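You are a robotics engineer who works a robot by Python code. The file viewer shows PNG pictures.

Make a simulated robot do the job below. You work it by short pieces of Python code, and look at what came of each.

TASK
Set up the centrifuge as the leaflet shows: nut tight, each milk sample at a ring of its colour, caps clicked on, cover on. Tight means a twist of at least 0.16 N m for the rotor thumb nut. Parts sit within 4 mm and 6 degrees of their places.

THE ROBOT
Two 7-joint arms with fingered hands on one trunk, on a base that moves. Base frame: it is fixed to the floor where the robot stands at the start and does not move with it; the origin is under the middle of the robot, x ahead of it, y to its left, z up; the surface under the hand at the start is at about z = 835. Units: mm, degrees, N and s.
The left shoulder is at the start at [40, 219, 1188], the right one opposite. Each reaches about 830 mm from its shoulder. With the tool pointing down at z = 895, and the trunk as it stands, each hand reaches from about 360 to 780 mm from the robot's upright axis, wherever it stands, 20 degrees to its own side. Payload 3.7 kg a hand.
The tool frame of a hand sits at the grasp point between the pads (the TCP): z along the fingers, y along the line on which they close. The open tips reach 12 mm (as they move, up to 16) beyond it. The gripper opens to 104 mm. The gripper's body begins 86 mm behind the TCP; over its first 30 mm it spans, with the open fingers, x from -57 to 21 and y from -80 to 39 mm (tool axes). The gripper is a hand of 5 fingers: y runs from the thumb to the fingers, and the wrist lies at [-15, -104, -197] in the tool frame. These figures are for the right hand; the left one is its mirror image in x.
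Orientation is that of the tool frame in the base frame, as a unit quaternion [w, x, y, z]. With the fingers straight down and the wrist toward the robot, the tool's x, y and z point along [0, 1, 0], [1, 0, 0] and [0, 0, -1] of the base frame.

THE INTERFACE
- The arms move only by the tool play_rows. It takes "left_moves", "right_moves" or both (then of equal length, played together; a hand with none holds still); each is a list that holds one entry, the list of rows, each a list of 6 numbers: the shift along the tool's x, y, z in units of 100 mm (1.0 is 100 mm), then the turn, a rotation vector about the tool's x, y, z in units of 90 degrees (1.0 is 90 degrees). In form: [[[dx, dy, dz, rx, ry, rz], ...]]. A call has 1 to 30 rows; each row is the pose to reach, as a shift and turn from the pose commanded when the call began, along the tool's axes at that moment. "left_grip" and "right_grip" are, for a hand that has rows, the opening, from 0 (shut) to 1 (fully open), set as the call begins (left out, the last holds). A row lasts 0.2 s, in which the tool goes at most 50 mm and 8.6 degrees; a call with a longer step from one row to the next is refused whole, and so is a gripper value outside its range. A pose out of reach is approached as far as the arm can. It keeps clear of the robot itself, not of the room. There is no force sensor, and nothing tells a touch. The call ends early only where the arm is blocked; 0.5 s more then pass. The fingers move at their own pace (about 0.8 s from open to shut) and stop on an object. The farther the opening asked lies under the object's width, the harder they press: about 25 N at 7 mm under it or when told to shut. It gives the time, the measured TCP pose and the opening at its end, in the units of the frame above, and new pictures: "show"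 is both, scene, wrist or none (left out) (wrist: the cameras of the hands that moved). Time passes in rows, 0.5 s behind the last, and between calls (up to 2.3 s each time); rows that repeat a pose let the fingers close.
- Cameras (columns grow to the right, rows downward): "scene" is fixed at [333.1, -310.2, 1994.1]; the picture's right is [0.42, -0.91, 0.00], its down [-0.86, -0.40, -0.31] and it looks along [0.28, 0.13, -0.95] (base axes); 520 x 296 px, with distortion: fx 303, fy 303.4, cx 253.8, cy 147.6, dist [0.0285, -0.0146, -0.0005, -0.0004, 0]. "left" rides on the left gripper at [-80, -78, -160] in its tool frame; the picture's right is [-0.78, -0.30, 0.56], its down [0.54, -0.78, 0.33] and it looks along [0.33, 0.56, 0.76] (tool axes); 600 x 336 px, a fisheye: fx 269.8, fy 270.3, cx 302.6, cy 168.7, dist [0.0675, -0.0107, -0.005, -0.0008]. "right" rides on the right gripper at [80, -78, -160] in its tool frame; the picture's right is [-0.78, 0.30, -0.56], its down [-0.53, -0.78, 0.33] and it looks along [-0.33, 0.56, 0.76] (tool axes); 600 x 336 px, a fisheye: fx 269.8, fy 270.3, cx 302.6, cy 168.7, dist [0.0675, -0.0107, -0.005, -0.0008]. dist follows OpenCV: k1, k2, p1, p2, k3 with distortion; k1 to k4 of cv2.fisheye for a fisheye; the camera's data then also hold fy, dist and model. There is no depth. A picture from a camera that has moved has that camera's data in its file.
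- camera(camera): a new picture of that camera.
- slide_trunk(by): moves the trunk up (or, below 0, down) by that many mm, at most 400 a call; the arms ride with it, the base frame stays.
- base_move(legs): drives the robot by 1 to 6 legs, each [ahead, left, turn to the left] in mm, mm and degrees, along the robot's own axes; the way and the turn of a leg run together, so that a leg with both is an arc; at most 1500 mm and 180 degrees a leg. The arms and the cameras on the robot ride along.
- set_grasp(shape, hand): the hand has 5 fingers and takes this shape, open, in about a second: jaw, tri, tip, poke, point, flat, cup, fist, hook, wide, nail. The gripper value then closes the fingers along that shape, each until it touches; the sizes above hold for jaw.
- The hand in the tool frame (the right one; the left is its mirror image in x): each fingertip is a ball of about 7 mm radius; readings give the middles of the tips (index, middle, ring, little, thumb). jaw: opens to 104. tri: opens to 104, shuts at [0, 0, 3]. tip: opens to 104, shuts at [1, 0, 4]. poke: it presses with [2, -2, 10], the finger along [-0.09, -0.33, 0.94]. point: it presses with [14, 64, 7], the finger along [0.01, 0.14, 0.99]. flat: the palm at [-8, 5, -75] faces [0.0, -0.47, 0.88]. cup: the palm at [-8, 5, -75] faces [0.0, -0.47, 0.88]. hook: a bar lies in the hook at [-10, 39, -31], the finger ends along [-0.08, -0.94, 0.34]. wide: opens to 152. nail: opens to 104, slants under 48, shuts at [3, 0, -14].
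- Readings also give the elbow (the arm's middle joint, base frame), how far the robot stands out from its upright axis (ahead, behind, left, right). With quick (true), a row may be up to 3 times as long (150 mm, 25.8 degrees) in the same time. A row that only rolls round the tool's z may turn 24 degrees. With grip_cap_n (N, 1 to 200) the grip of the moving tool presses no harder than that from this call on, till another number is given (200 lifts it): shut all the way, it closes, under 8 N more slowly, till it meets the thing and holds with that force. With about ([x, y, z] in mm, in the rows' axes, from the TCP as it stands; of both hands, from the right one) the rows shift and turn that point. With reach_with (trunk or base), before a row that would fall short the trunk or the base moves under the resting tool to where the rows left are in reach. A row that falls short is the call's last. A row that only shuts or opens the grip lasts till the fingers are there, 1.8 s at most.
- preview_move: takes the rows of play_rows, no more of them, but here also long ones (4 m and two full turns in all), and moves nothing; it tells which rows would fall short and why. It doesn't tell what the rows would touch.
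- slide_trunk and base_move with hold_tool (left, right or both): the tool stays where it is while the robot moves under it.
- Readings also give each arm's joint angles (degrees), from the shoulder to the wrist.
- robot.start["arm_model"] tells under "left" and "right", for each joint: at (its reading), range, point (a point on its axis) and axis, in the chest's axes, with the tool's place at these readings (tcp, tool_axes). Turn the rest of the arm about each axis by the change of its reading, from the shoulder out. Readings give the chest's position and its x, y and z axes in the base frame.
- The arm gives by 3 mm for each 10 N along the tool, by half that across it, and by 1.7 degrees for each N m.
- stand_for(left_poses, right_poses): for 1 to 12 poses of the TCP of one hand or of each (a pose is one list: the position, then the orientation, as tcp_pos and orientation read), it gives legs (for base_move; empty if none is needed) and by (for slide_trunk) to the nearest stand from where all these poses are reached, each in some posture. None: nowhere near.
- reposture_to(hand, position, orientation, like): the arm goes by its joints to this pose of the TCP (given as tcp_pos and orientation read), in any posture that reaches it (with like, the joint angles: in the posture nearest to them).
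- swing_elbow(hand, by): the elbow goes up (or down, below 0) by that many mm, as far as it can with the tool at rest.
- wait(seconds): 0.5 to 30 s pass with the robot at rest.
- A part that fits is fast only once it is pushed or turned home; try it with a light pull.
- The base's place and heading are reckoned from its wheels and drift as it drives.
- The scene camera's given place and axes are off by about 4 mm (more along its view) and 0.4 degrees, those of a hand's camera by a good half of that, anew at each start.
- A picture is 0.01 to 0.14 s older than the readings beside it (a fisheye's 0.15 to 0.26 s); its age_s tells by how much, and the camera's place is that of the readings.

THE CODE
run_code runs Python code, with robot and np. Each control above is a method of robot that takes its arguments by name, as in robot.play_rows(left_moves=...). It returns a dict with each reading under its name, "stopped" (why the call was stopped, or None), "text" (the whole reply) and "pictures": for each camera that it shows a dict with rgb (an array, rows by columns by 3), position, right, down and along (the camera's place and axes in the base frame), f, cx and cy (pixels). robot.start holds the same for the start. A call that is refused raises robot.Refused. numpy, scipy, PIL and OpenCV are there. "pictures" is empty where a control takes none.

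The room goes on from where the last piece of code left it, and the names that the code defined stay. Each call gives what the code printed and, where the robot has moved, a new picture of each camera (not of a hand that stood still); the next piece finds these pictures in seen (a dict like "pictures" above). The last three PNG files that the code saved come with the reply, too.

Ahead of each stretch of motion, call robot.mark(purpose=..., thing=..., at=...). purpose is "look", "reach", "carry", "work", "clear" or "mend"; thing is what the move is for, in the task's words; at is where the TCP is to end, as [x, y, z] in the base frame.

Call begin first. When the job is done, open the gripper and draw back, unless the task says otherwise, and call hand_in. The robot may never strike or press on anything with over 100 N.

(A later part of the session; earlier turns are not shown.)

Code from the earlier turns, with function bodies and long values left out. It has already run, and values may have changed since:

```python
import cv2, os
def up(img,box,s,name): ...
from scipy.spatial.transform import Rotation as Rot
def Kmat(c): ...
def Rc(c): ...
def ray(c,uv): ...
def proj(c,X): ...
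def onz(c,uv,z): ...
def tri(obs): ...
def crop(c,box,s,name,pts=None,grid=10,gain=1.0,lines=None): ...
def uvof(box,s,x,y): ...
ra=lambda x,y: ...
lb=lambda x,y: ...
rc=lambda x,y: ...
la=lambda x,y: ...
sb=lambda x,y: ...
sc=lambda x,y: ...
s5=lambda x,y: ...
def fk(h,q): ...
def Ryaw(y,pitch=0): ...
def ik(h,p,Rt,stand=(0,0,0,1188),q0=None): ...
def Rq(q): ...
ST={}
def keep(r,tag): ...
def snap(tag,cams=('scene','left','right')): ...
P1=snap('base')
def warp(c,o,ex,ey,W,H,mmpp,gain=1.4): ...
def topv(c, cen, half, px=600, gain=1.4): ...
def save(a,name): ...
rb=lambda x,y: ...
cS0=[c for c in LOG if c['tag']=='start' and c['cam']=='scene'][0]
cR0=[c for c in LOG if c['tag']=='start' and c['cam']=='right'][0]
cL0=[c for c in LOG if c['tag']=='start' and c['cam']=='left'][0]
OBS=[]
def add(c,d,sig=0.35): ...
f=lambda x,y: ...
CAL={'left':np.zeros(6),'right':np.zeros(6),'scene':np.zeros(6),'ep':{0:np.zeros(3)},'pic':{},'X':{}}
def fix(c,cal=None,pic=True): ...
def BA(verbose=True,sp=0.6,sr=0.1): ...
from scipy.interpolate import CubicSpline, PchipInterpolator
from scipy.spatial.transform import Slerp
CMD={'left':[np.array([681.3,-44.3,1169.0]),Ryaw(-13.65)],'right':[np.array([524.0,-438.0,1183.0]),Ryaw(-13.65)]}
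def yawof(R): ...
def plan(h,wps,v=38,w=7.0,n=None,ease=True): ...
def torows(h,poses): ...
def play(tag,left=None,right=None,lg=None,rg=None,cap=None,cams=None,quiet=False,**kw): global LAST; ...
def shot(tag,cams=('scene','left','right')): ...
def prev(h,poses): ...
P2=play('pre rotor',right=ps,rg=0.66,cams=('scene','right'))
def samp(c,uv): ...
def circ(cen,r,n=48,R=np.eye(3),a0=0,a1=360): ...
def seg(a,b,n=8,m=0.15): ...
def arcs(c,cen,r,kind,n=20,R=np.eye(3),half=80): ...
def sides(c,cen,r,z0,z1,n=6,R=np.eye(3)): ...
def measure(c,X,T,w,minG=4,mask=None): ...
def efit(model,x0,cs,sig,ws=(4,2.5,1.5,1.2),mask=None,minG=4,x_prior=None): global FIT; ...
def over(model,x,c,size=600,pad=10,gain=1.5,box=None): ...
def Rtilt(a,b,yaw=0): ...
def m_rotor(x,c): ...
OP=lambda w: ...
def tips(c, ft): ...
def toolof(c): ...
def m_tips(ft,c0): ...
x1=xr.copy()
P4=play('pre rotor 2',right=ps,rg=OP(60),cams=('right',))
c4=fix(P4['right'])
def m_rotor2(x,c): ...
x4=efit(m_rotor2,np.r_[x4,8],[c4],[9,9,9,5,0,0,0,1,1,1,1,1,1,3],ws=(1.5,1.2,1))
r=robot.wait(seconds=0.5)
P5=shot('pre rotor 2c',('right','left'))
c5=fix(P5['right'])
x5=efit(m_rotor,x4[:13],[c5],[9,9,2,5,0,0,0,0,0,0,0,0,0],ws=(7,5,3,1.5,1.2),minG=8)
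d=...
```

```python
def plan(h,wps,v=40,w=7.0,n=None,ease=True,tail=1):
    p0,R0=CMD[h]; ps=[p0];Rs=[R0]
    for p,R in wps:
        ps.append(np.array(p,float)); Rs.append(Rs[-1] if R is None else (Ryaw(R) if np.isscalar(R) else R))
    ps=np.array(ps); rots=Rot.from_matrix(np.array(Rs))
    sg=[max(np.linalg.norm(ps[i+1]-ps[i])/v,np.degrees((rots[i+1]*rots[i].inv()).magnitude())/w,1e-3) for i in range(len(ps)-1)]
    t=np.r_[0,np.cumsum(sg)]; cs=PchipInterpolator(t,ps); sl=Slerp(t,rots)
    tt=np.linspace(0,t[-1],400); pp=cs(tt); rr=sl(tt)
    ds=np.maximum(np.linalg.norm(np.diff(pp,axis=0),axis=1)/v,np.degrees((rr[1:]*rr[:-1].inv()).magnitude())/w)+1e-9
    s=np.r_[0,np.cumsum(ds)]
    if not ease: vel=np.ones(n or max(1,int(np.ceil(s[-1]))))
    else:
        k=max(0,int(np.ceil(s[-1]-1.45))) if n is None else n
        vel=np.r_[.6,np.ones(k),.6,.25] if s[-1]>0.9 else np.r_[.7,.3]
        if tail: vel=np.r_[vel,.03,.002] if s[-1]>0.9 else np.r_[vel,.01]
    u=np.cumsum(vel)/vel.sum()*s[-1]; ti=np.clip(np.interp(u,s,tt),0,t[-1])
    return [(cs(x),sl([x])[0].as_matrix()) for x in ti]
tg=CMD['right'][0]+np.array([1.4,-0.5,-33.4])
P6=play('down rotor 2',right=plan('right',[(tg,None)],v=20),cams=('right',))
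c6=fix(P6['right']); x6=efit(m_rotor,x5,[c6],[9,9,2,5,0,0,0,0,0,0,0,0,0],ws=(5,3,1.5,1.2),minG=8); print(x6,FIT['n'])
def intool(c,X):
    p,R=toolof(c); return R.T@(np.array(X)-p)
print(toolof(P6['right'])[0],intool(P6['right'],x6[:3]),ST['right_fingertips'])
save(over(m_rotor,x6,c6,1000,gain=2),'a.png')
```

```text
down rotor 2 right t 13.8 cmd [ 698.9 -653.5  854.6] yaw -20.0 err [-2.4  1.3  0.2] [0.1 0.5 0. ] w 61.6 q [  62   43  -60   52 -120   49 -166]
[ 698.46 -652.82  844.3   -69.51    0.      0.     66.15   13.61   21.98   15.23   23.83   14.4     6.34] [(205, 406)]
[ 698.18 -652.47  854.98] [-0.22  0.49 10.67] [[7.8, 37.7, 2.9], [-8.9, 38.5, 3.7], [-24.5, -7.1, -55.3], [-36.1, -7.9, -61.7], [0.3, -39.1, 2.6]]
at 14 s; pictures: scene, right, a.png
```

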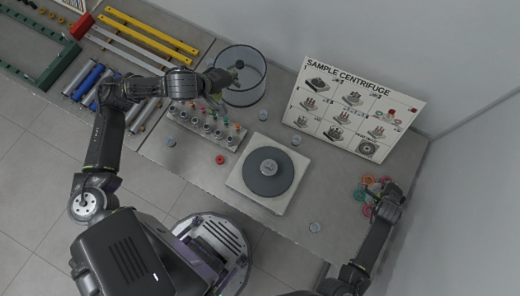

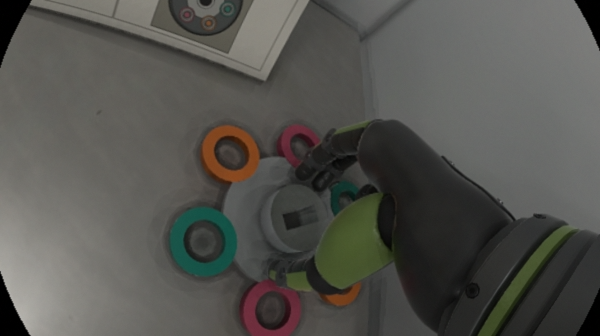

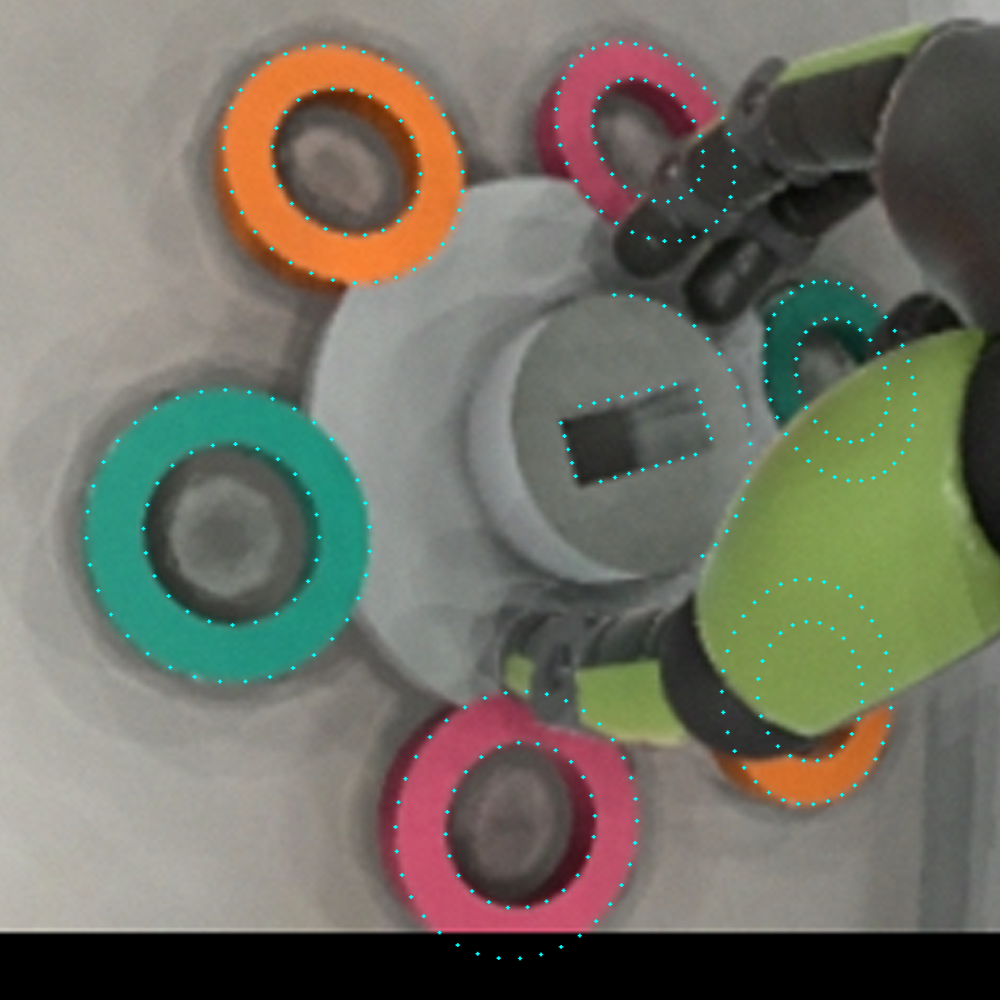

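```python
robot.mark(purpose='carry',thing='rotor',at=[596,-243,972])
P7=play('grip rotor 2',rg=OP(41),cap=12,cams=('right',))
c7=fix(P7['right']); x7=efit(m_rotor,x6,[c7],[9,9,2,5,2,2,0,0,0,0,0,0,0],ws=(5,3,1.5,1.2),minG=8); print(x7,FIT['n'])
print(toolof(P7['right'])[0],intool(P7['right'],x7[:3]),ST['right_fingertips'])
save(over(m_rotor,x7,c7,1000,gain=2),'a.png')
```

```text
grip rotor 2 right t 15.3 cmd [ 698.9 -653.5  854.6] yaw -20.0 err [-2.3  0.9  0.5] [ 0.2  0.4 -0.1] w 41.6 q [  62   43  -60   52 -120   49 -166]
[ 698.11 -653.46  844.92  -69.18    0.07    0.16   66.15   13.61   21.98   15.23   23.83   14.4     6.34] [(254, 406)]
[ 698.28 -652.87  855.19] [-0.59  0.12 10.27] [[8.0, 28.4, 4.7], [-9.0, 28.1, 3.9], [-24.9, -7.4, -60.3], [-36.7, -8.2, -66.8], [-0.4, -30.3, 3.0]]
at 15 s; pictures: scene, right, a.png
```

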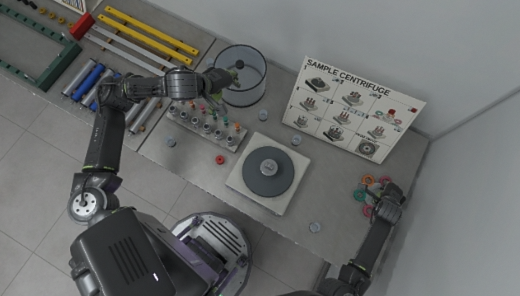

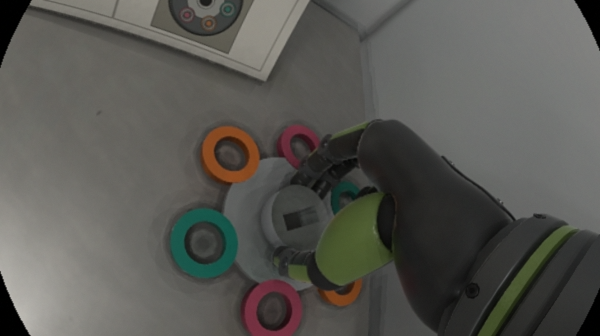

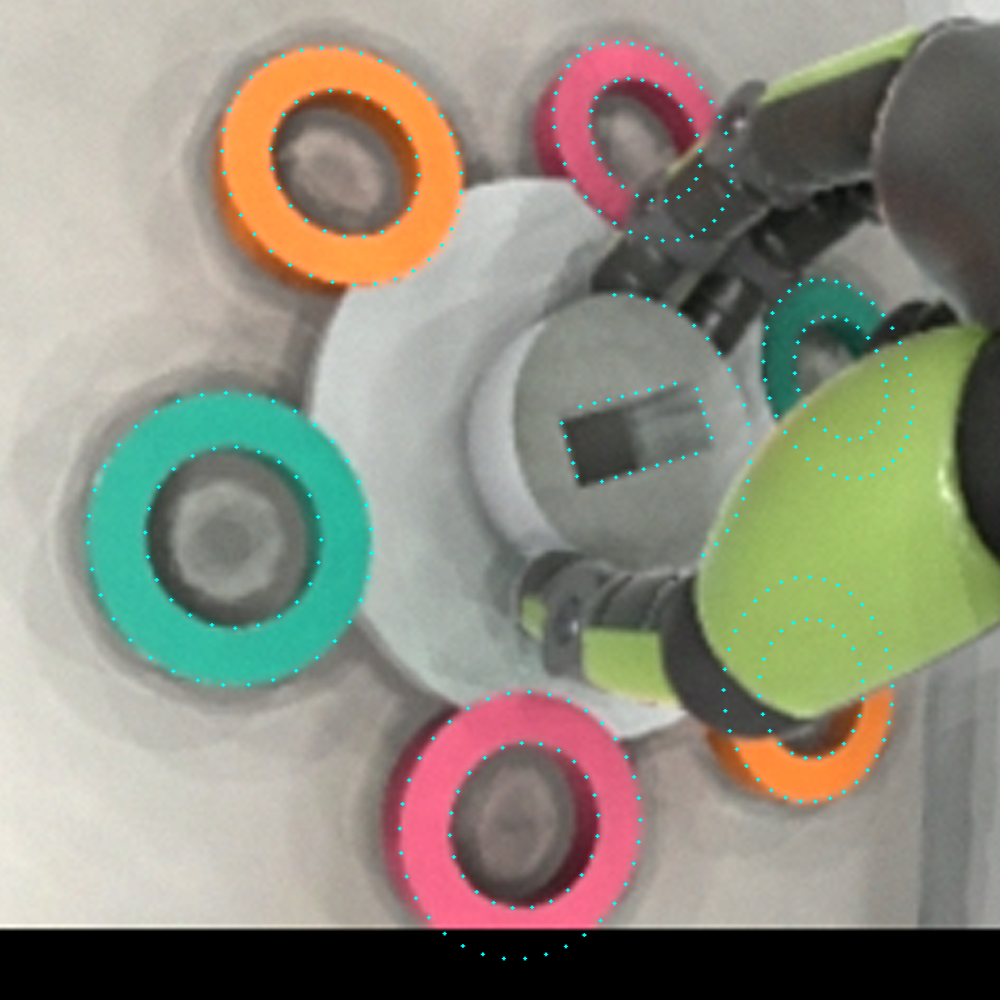

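```python
p=CMD['right'][0]; R=CMD['right'][1]
ps=[(p,R),(p,R)]+plan('right',[(p+[0,0,30],None)],v=15)
P8=play('lift rotor',right=ps,rg=OP(36.5),cap=14,cams=('right',))
c8=fix(P8['right']); x=x7.copy(); x[2]+=30; x8=efit(m_rotor,x,[c8],[9,9,5,5,4,4,0,0,0,0,0,0,0],ws=(6,4,3,1.5,1.2),minG=8); print(x8,FIT['n'])
print(toolof(P8['right'])[0],intool(P8['right'],x8[:3]),ST['right_fingertips'])
save(over(m_rotor,x8,c8,800,gain=2),'a.png')
```

```text
lift rotor right t 17.2 cmd [ 698.9 -653.5  884.6] yaw -20.0 err [-2.3  1.6  1.4] [0.1 0.5 0. ] w 39.9 q [  64   45  -60   56 -120   53 -164]
[ 696.25 -653.32  873.49  -68.75   -0.46    0.55   66.15   13.61   21.98   15.23   23.83   14.4     6.34] [(227, 406)]
[ 697.28 -652.83  884.4 ] [-0.79 -0.71 10.92] [[9.1, 26.9, 3.7], [-8.8, 26.8, 4.4], [-25.3, -4.1, -65.7], [-37.1, -5.9, -69.5], [-0.4, -30.3, 3.0]]
at 17 s; pictures: scene, right, a.png
```

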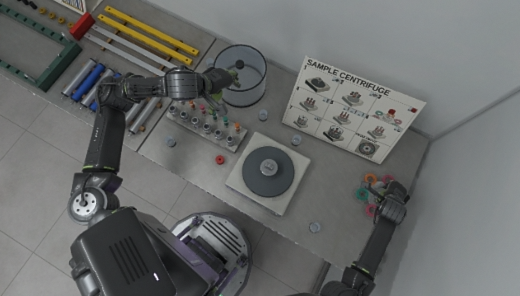

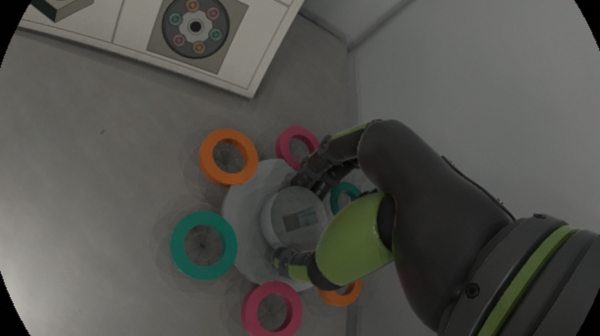

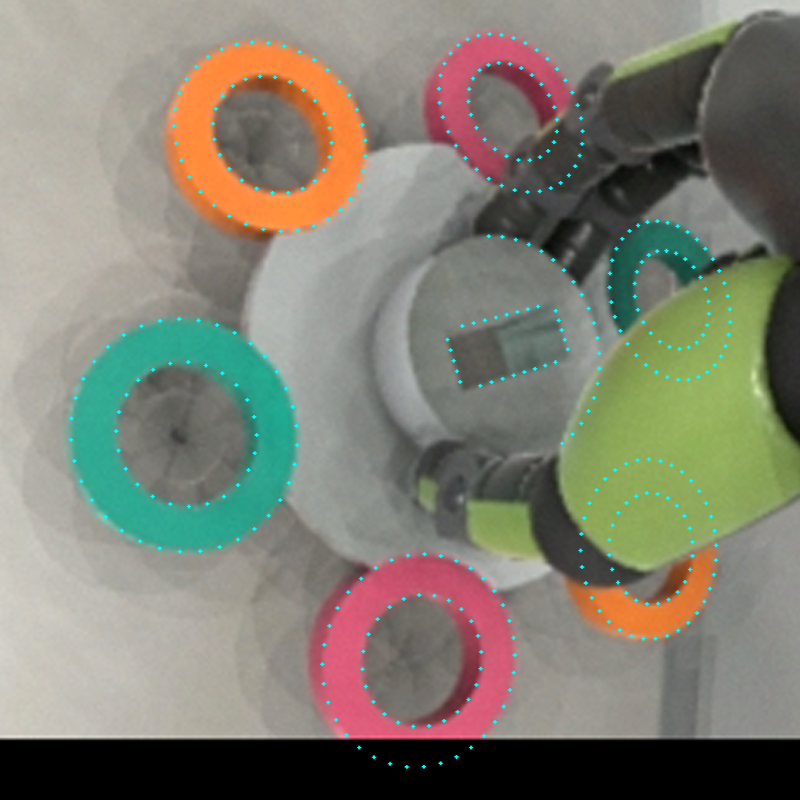

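```python
# x,y,z(flange top),yaw, disc r, disc top dz, flange r, key hl, key hw, key top dz, stud r, stud top dz, base half l, base half w, base top dz, disc thick
def m_spin(x,c,parts='dfksb'):
    R=Rtilt(0,0,x[3]); o=np.array(x[:3]); Z=np.array([0,0,1.]); e=[]
    if 'd' in parts: e+=[arcs(c,o+Z*x[5],x[4],'far',40),arcs(c,o+Z*(x[5]-x[15]),x[4],'near',40,half=60)]
    if 'f' in parts: e+=[arcs(c,o,x[6],'far',30,half=95)]
    if 'b' in parts:
        K=[o+Z*x[14]+R@np.array([a*x[12],b*x[13],0]) for a,b in((1,1),(-1,1),(-1,-1),(1,-1))]
        e+=[seg(K[i],K[(i+1)%4],16,0.08) for i in range(4)]
    if 'k' in parts:
        K=[o+Z*x[9]+R@np.array([a*x[7],b*x[8],0]) for a,b in((1,1),(-1,1),(-1,-1),(1,-1))]
        e+=[seg(K[i],K[(i+1)%4],6 if i%2==0 else 3) for i in range(4)]
    if 's' in parts: e+=[arcs(c,o+Z*x[11],x[10],'far',5),sides(c,o,x[10],x[9]+3,x[11]-2,4)]
    return e
xs=np.array([596.3,-243.6,960,-93.7,90,-60,28,14,6,20,4,38,119,117,-64,3])
cl5=fix(P5['left']); CS=[cl5,fix(cL0),fix(cR0),fix(P1['right']),fix(P2['right'])][:4]
md=lambda x,c:m_spin(x,c,'dfb')
xs=efit(md,xs,CS,[5,5,5,3,5,5,5,0,0,0,0,0,5,5,5,2],ws=(6,4,3,2,1.5)); print(xs,FIT['n'],FIT['med'])
for c in CS:
    y=efit(md,xs,[c],[5,5,5,3,0,0,0,0,0,0,0,0,0,0,0,0],ws=(2,1.5,1.2)); print(y[:4],FIT['n'],FIT['med'])
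save(np.vstack([np.hstack([over(m_spin,xs,c,600) for c in CS[:2]]),np.hstack([over(m_spin,xs,c,600) for c in CS[2:]])]),'a.png')
mk=lambda x,c:m_spin(x,c,'fks')
save(np.vstack([np.hstack([over(mk,xs,c,600,pad=5,gain=1.7) for c in CS[:2]]),np.hstack([over(mk,xs,c,600,pad=5,gain=1.7) for c in CS[2:]])]),'b.png')
```

```text
[ 596.26 -243.82  960.73  -93.83   96.87  -56.87   30.23   14.      6.     20.      4.     38.    120.13  119.43  -65.78    5.95] [(135, 174), (113, 174), (167, 174), (168, 174)] [0.21, 0.16, 0.19, 0.15]
[ 595.87 -243.41  961.41  -94.06] [(150, 174)] [0.12]
[ 595.87 -243.31  961.23  -94.  ] [(113, 174)] [0.14]
[ 596.82 -244.15  960.46  -93.82] [(172, 174)] [0.1]
[ 596.54 -243.78  960.11  -93.9 ] [(173, 174)] [0.12]
at 17 s; pictures: a.png, b.png
```

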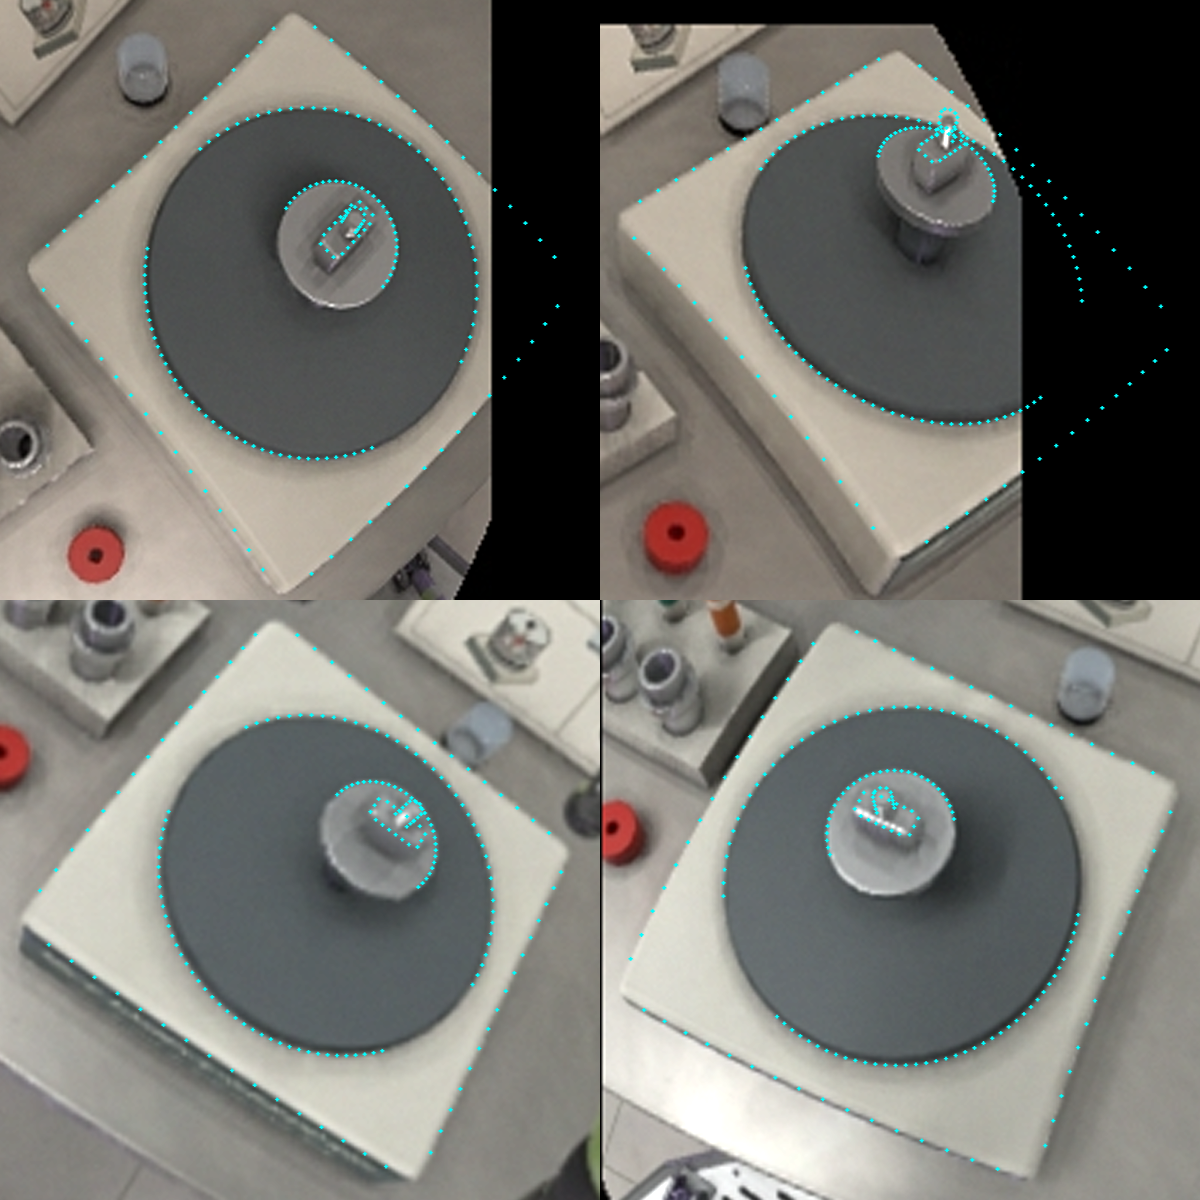

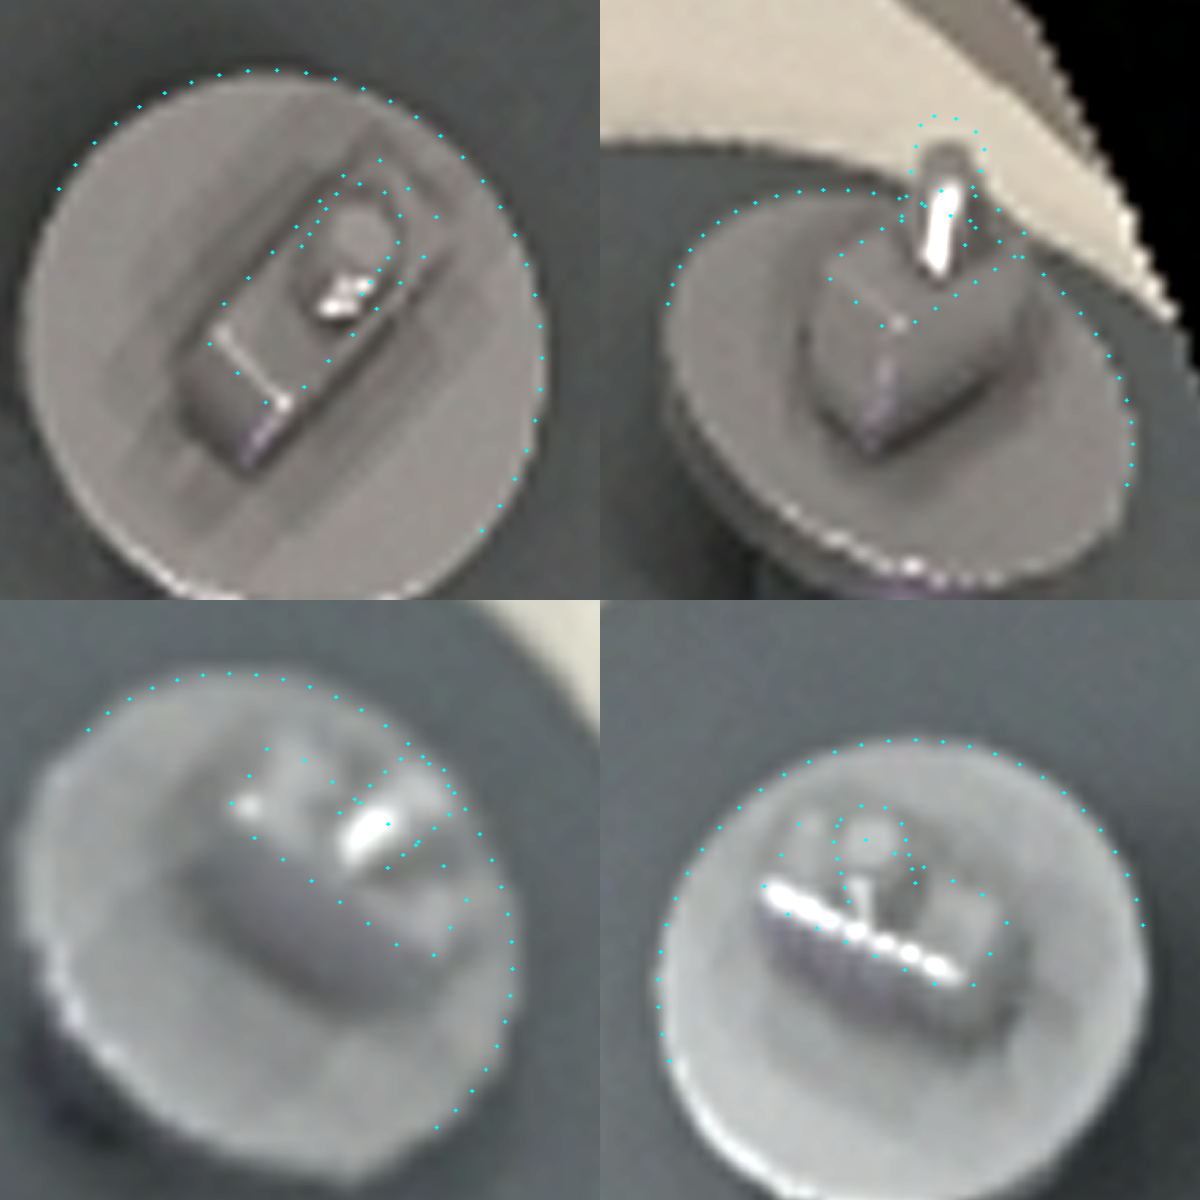

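```python
xs[11]=35; xs[10]=3.8
ps=plan('right',[((688,-620,955),-23),((645,-440,1024),-35),((598,-244,1024),-45)],v=42)
print(len(ps)); prev('right',ps+[(np.array([598,-244,978.]),Ryaw(-45))])
P9=play('over spindle',right=ps,cams=('right','left'))
c9=fix(P9['right'])
def carry_pose(x,cfrom,cto,iy=3):
    # object model x (pos, yaw, tilts) seen in one hand picture -> same hold in another
    p0,R0=np.array(cfrom['position']),Rc(cfrom); p1,R1=np.array(cto['position']),Rc(cto); D=R1@R0.T
    y=np.array(x,float); y[:3]=p1+D@(y[:3]-p0)
    Ro=D@Rtilt(x[4],x[5],x[3]); z=Ro[:,2]; ax=np.cross([0,0,1],z); y[4:6]=np.degrees(ax[:2]); M=Rtilt(y[4],y[5]).T@Ro; y[3]=np.degrees(np.arctan2(M[1,0],M[0,0]))
    return y
x9=efit(m_rotor,carry_pose(x8,c8,c9),[c9],[3,3,3,3,2,2,0,0,0,0,0,0,0],ws=(3,1.5,1.2),minG=8); print(x9,FIT['n'],intool(P9['right'],x9[:3]))
md=lambda x,c:m_spin(x,c,'db')
s9=efit(md,xs,[c9],[3,3,3,3,0,0,0,0,0,0,0,0,0,0,0,0],ws=(4,2,1.5,1.2),minG=10); print(s9[:4],FIT['n'],FIT['med'])
save(over(lambda x,c:m_rotor(x9,c)+m_spin(s9,c),None,c9,1300,box=(130,90,440,336),gain=1.5),'a.png')
```

```text
16
every row is in reach
right fingertips at the last pose, as now bent (base frame): [[622.0, -255.0, 975.0], [609.0, -268.0, 975.0], [576.0, -257.0, 1044.0], [566.0, -265.0, 1049.0], [575.0, -221.0, 976.0]]
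over spindle right t 21.6 cmd [ 598. -244. 1024.] yaw -45.0 err [-2.5  0.9  1.9] [0.3 0.2 0. ] w 39.5 q [ 102   17  -97  108 -112  102  -60]
[ 594.67 -243.31 1013.91  -93.03    0.42    0.16   66.15   13.61   21.98   15.23   23.83   14.4     6.34] [(233, 406)] [-0.11 -0.91 11.56]
[ 592.25 -244.84  962.7   -93.74] [(62, 144)] [0.14]
at 22 s; pictures: scene, right, a.png
```

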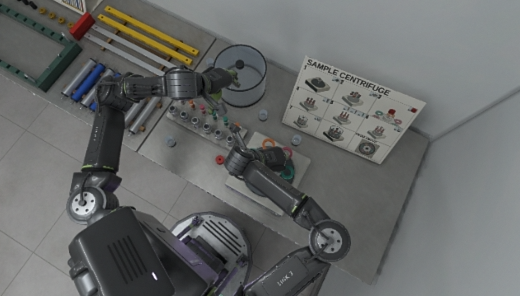

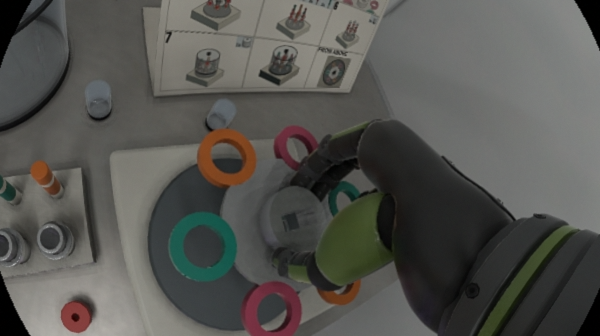

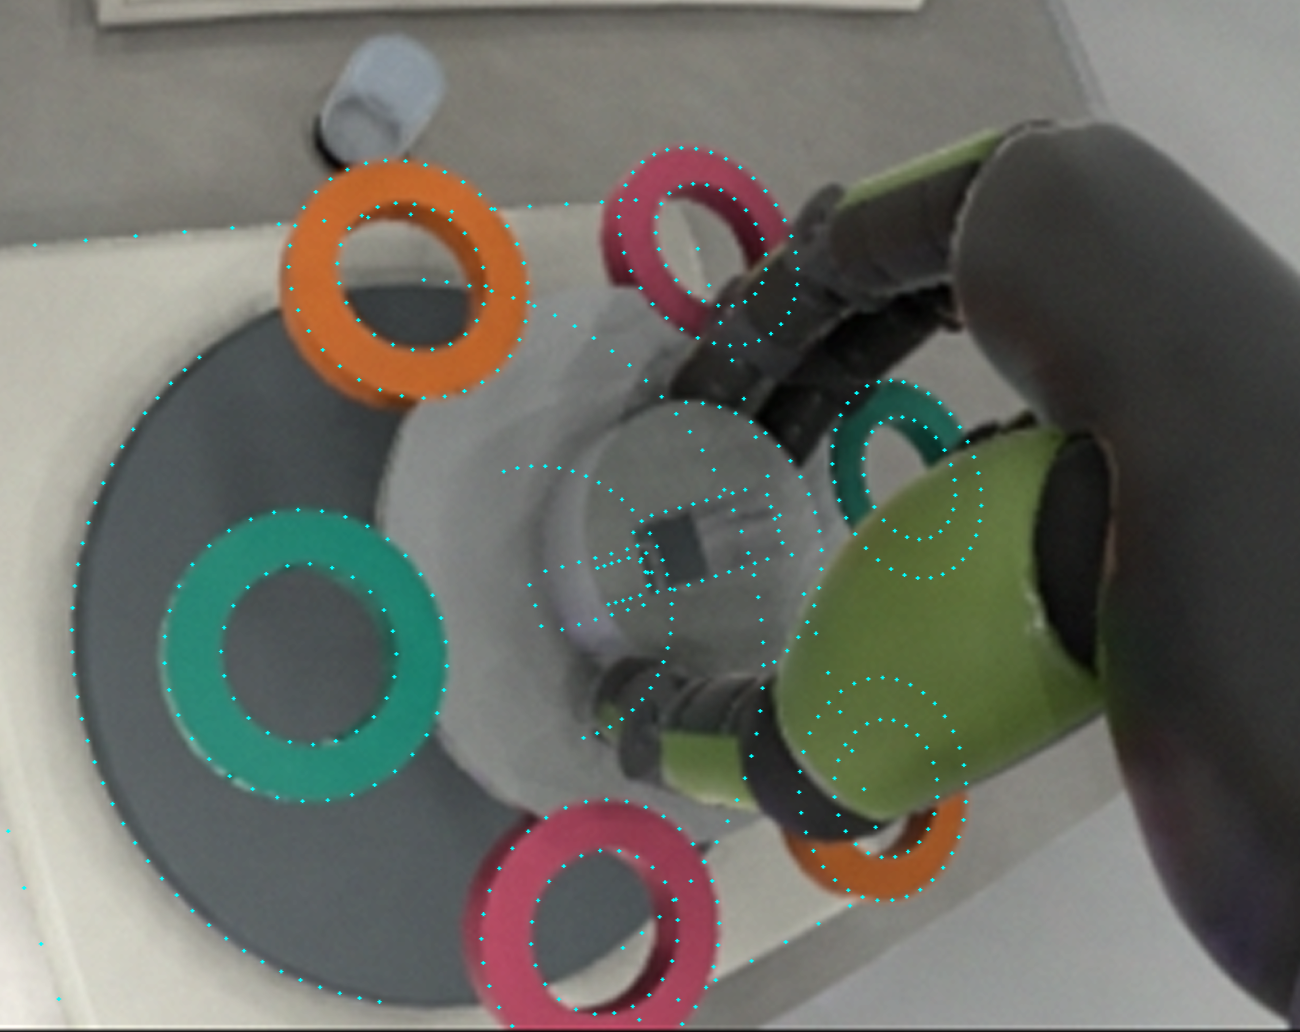

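```python
def m_disc(x,c):
    o=np.array(x[:3]); Z=np.array([0,0,1.])
    return [arcs(c,o+Z*x[5],x[4],'far',60,half=100),arcs(c,o+Z*(x[5]-x[15]),x[4],'near',50,half=68)]
for mm,nm in((m_disc,'disc'),(lambda x,c:m_spin(x,c,'b'),'base'),(lambda x,c:m_disc(x,c)+m_spin(x,c,'b'),'both')):
    y=efit(mm,s9,[c9],[3,3,3,3,0,0,0,0,0,0,0,0,0,0,0,0],ws=(2,1.5,1.2),minG=10); print(nm,y[:4],FIT['n'],FIT['med'],FIT['sd'][:4])
l9=fix(P9['left'])
y=efit(m_disc,xs,[l9],[3,3,3,0,0,0,0,0,0,0,0,0,0,0,0,0],ws=(2,1.5,1.2),minG=10); print('left disc',y[:4],FIT['n'],FIT['med'])
x=x9.copy(); x[:3]+=y[:3]-s9[:3]
z=efit(m_rotor,x,[l9],[3,3,3,3,0,0,0,0,0,0,0,0,0],ws=(3,2,1.5,1.2),minG=8); print('left rotor',z[:6],FIT['n'],FIT['med'])
save(over(lambda x,c:m_rotor(z,c)+m_disc(y,c),None,l9,1000,box=(420,90,620,290),gain=1.5),'a.png')
crop(P9['right'],(0,60,260,336),5,'b.png',gain=1.5)
```

```text
disc [ 592.11 -244.94  960.21  -93.74] [(50, 110)] [0.24] [0.15 0.09 0.45 3.  ]
base [ 592.23 -244.47  962.27  -93.91] [(24, 64)] [0.08] [0.14 0.17 0.41 0.12]
both [ 592.34 -244.82  962.33  -93.8 ] [(73, 174)] [0.2] [0.11 0.08 0.41 0.11]
left disc [ 596.31 -243.13  958.67  -93.83] [(41, 110)] [0.26]
left rotor [ 597.26 -241.5  1013.68  -93.03    0.42    0.16] [(163, 406)] [0.15]
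at 22 s; pictures: a.png, b.png
```

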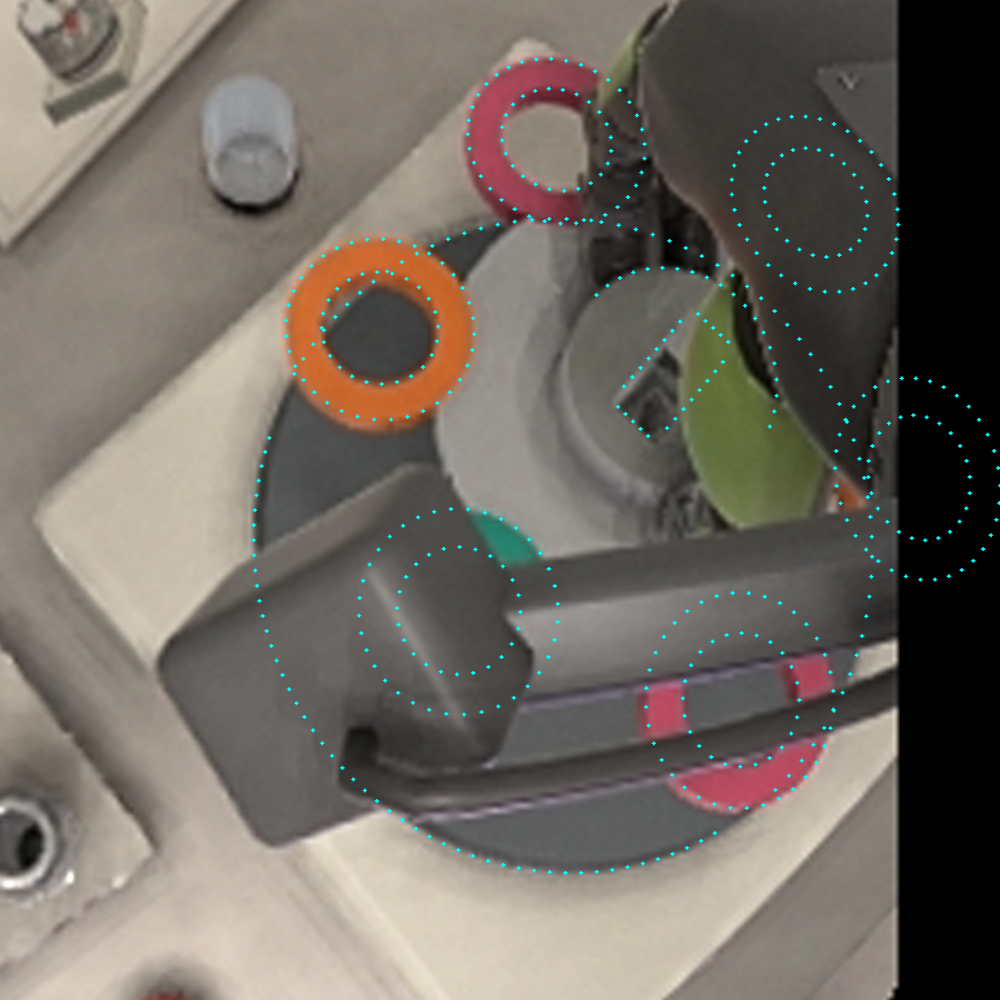

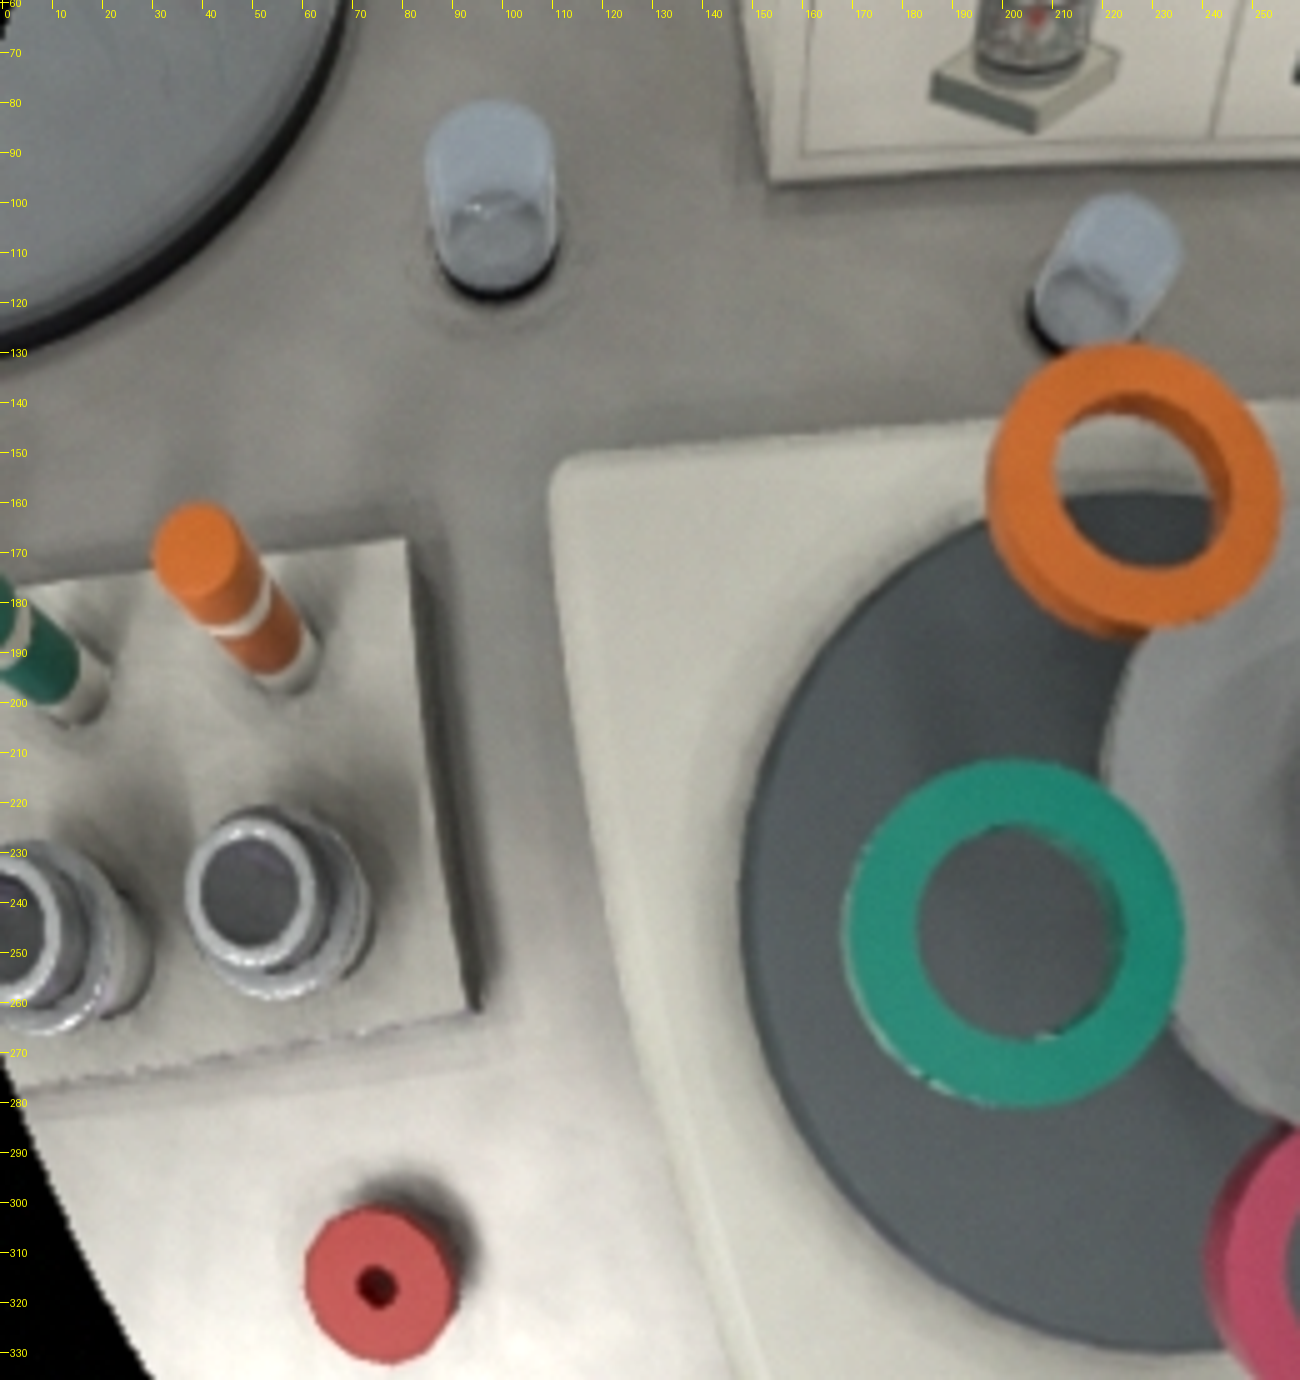

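```python
f=lambda x,y:uvof((0,60),5,x,y)
add(P9['right'],dict(nut=f(377,1287),b6=f(250,893),s6=f(196,548)),0.3)
add(P9['right'],dict(rackBR=f(406,540),rackFR=f(470,1010)),0.7)
def add_disc(c0,x,sig=0.25,flange=False):
    c=fix(c0); mm=(lambda x,c:m_disc(x,c)+m_spin(x,c,'b'))
    y=efit(mm,x,[c],[3,3,3,3,0,0,0,0,0,0,0,0,0,0,0,0],ws=(4,2,1.5,1.2),minG=10)
    add(c0,dict(disc=proj(c,y[:3]+[0,0,y[5]])),sig); return y
for c0 in (cS0,cR0,cL0,P1['left'],P1['right']): print(add_disc(c0,xs)[:4],FIT['n'])
add_disc(P9['right'],s9)
# rotor ring centres from the fits
RN=['g1','p1','o1','g2','p2','o2']
def rings(x): 
    R=Rtilt(x[4],x[5],x[3]); return [x[:3]+R@np.array([np.cos(k*np.pi/3),np.sin(k*np.pi/3),0])*x[6] for k in range(6)]
for c0,cc,x,ks in((P9['right'],c9,x9,(1,2,3,4)),(P9['left'],l9,z,(1,2))):
    add(c0,{'h'+RN[k]:proj(cc,rings(x)[k]) for k in ks},0.25)
# the left camera has not moved since the base move: copy its static points
for o in [o for o in OBS if o[0]==P1['left']['id'] and o[1] in('nut','b6','b5','b4','b3','s6','s5','s4','s1','disc')]:
    add(P9['left'],{o[1]:o[2]},0.4); add(P5['left'],{o[1]:o[2]},0.4)
sd=BA()
for n in('disc','flange','nut','b6','s6','b1','hub'): print(n,CAL['X'][n],sd['X'][n])
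c9=fix(P9['right']); l9=fix(P9['left'])
x9=efit(m_rotor,x9,[c9],[3,3,3,3,2,2,0,0,0,0,0,0,0],ws=(3,1.5,1.2),minG=8); print(x9,FIT['n'],intool(P9['right'],x9[:3]))
mb=lambda x,c:m_disc(x,c)+m_spin(x,c,'b')
s9=efit(mb,s9,[c9],[3,3,3,3,0,0,0,0,0,0,0,0,0,0,0,0],ws=(4,2,1.5,1.2),minG=10); print(s9[:4],FIT['n'],FIT['med'])
print(efit(m_disc,s9,[l9],[3,3,0,0,0,0,0,0,0,0,0,0,0,0,0,0],ws=(3,2,1.5,1.2),minG=10)[:4],efit(m_rotor,x9,[l9],[3,3,0,0,0,0,0,0,0,0,0,0,0],ws=(3,2,1.5,1.2),minG=8)[:4])
```

```text
[ 596.48 -243.33  959.61  -93.93] [(139, 174)]
[ 596.85 -244.21  960.25  -93.83] [(173, 174)]
[ 595.78 -243.12  961.62  -94.01] [(99, 174)]
[ 596.35 -243.55  960.85  -94.1 ] [(144, 174)]
[ 596.5  -243.8   960.04  -93.89] [(173, 174)]
left [-0.15  0.54  0.13 -0.09  0.12 -0.09] [1.46 1.44 1.44 0.15 0.17 0.15]
right [-0.71 -0.08 -1.39 -0.07 -0.11  0.1 ] [1.4  1.44 1.42 0.15 0.15 0.15]
scene [ 0.09  1.47  4.92 -0.15 -0.26 -0.32] [3.16 3.44 3.18 0.18 0.16 0.16]
ep {0: array([ 1.63, -2.15,  0.2 ])} cost 33.47507780855552 353
0 scene start 0 []
1 right start [ 0.25 -0.49 -0.34 -0.11  0.02 -0.06] []
2 left start [-0.21  0.43  0.61  0.03 -0.03  0.01] []
4 left base [-0.34  0.22 -0.21  0.05  0.06 -0.02] []
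5 right base [-0.44  0.42  0.24  0.05  0.03  0.03] []
14 left pre rotor 2c [ 0.47 -0.16 -0.22 -0.02 -0.05 -0.04] []
18 right over spindle [ 0.31  0.06  0.15  0.01 -0.11  0.02] []
19 left over spindle [-0.03 -0.49 -0.14 -0.08  0.05  0.05] []
disc [ 593.73 -241.88  907.43] [1.38 1.38 2.15]
flange [ 593.9  -241.77  961.91] [1.34 1.35 2.1 ]
nut [566.95 -49.16 859.68] [1.58 1.65 2.45]
b6 [642.89 -60.1  917.64] [1.44 1.54 2.34]
s6 [699.12 -63.73 935.51] [1.44 1.52 2.34]
b1 [661.13 198.54 917.17] [2.13 2.48 3.33]
hub [ 655.04 -563.28  864.06] [1.85 2.08 3.46]
[ 595.56 -241.29 1013.97  -92.92    0.56   -0.01   66.15   13.61   21.98   15.23   23.83   14.4     6.34] [(233, 406)] [ 1.95 -1.72 11.5 ]
[ 593.63 -242.55  962.73  -93.65] [(68, 174)] [0.21]
[ 594.3  -243.98  962.73  -93.65] [ 595.87 -242.2  1013.97  -92.92]
at 22 s; pictures: none, as the robot has not moved
```

```python
p,R=CMD['right']; R2=Rtilt(-0.4,0,-0.8)@R
ps=plan('right',[(p+[-1.6,-1.4,-7],R2),(p+[-1.8,-1.5,-20.5],R2)],v=12)
P10=play('over key',right=ps,cams=('right','left'))
def rel(P,xr_,xs_):
    c=fix(P['right']); l=fix(P['left'])
    a=efit(m_rotor,xr_,[c],[3,3,3,3,2,2,0,0,0,0,0,0,0],ws=(3,1.5,1.2),minG=8); n1=FIT['n']
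    b=efit(mb,xs_,[c],[3,3,3,3,0,0,0,0,0,0,0,0,0,0,0,0],ws=(4,2,1.5,1.2),minG=10); n2=FIT['n']
    print('rotor',a[:6],n1,'spindle',b[:4],n2,'diff',a[:4]-b[:4],'in tool',intool(P['right'],a[:3]))
    b2=efit(m_disc,b,[l],[3,3,0,0,0,0,0,0,0,0,0,0,0,0,0,0],ws=(3,2,1.5,1.2),minG=10); a2=efit(m_rotor,a,[l],[3,3,0,0,0,0,0,0,0,0,0,0,0],ws=(3,2,1.5,1.2),minG=8)
    print('left diff',a2[:2]-b2[:2],FIT['n'])
    return a,b,a2,b2
x10,s10,a2,b2=rel(P10,carry_pose(x9,c9,fix(P10['right'])),s9)
c10=fix(P10['right']);l10=fix(P10['left'])
u=proj(c10,x10[:3]+[0,0,5]); v=proj(l10,x10[:3]+[0,0,5])
save(np.hstack([over(lambda x,c:m_rotor(x10,c)+m_spin(s10,c,'s'),None,c10,700,box=(u[0]-35,u[1]-35,u[0]+35,u[1]+35),gain=2),over(lambda x,c:m_rotor(a2,c)+m_spin(b2,c,'s'),None,l10,700,box=(v[0]-25,v[1]-25,v[0]+25,v[1]+25),gain=2)]),'a.png')
```

```text
over key right t 23.2 cmd [ 596.2 -245.5 1003.5] yaw -45.8 err [-2.   1.2  2.4] [ 0.  -0.   0.2] w 40.1 q [ 103   16 -102  108 -112   99  -57]
rotor [ 593.91 -242.11  994.28  -92.85   -0.63    0.17] [(238, 406)] spindle [ 593.96 -241.15  963.47  -93.69] [(70, 174)] diff [-0.05 -0.96 30.81  0.85] in tool [ 1.31 -2.04 11.53]
left diff [-0.39 -0.26] [(153, 406)]
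at 23 s; pictures: scene, right, a.png
```

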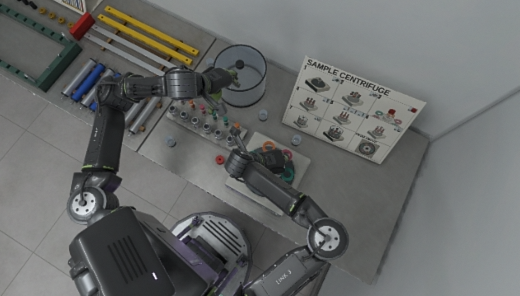

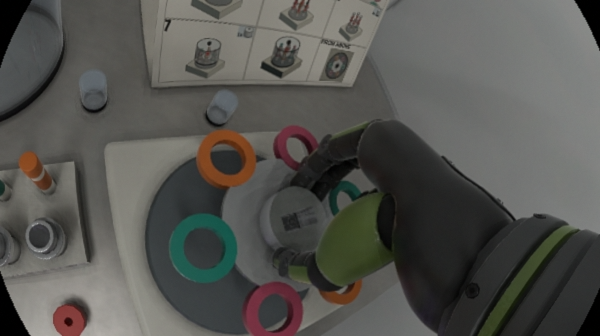

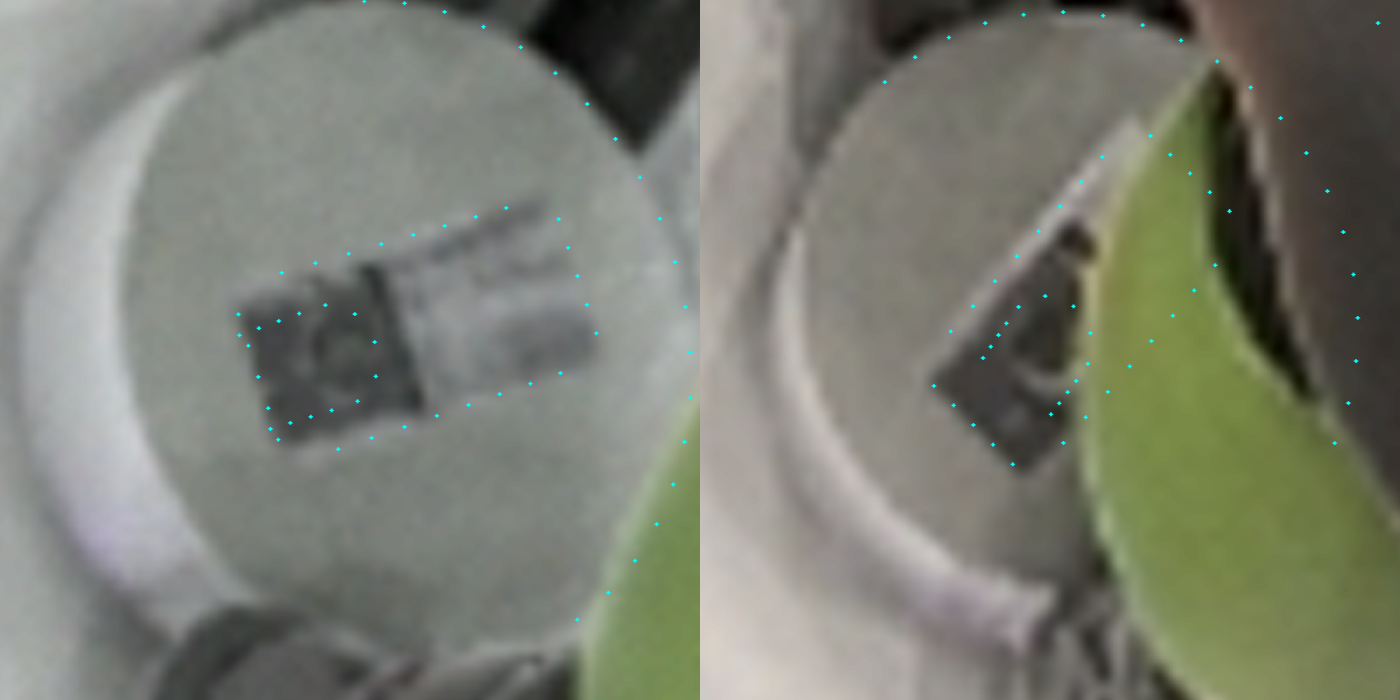

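```python
p,R=CMD['right']; R2=Rtilt(0.3,0,-0.7)@R
ps=plan('right',[(p+[0.1,0.5,-1.5],R2),(p+[0.1,0.5,-8],R2)],v=4)
P11=play('on key',right=ps,cams=('right','left'))
x11,s11,a2,b2=rel(P11,carry_pose(x10,c10,fix(P11['right'])),s10)
```

```text
on key right t 24.9 cmd [ 596.3 -245.   995.5] yaw -46.5 err [-2.1  1.   1.3] [-0.2  0.2 -0.1] w 39.7 q [ 102   16 -102  108 -112   99  -56]
rotor [ 595.38 -242.43  985.12  -93.83   -0.4    -0.18] [(240, 406)] spindle [ 595.15 -242.21  963.49  -93.65] [(73, 174)] diff [ 0.23 -0.22 21.63 -0.18] in tool [ 1.32 -2.22 12.27]
left diff [0.19 0.32] [(161, 406)]
at 25 s; pictures: scene, right
```

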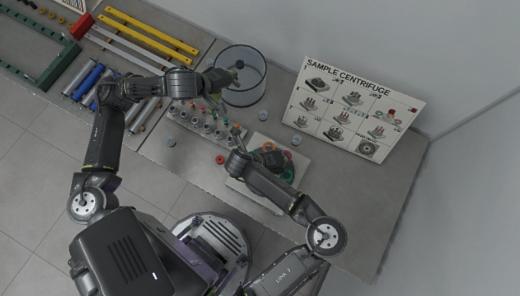

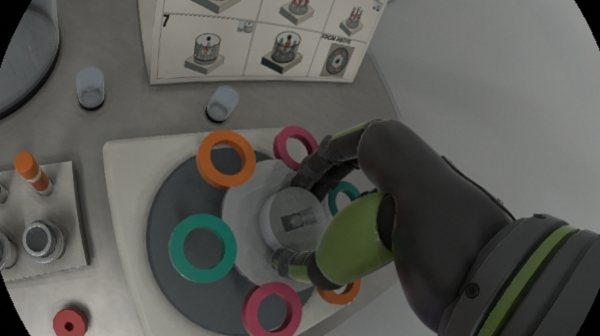

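```python
p,R=CMD['right']
P12=play('rotor seated',right=plan('right',[(p+[0,0,-15.5],None)],v=7),cams=('right','left'))
x12,s12,a2,b2=rel(P12,carry_pose(x11,fix(P11['right']),fix(P12['right'])),s11)
```

```text
rotor seated right t 26.4 cmd [ 596.3 -245.   980. ] yaw -46.5 err [-2.4  1.2  3.6] [-0.3  0.1  0. ] w 40.2 q [ 101   15 -104  108 -114   98  -55]
rotor [ 594.82 -242.69  971.93  -93.5     0.14    0.  ] [(248, 406)] spindle [ 594.72 -242.53  962.54  -93.8 ] [(74, 174)] diff [ 0.1  -0.15  9.39  0.29] in tool [ 1.03 -2.16 11.49]
left diff [ 0.31 -0.06] [(160, 406)]
at 26 s; pictures: scene, right
```

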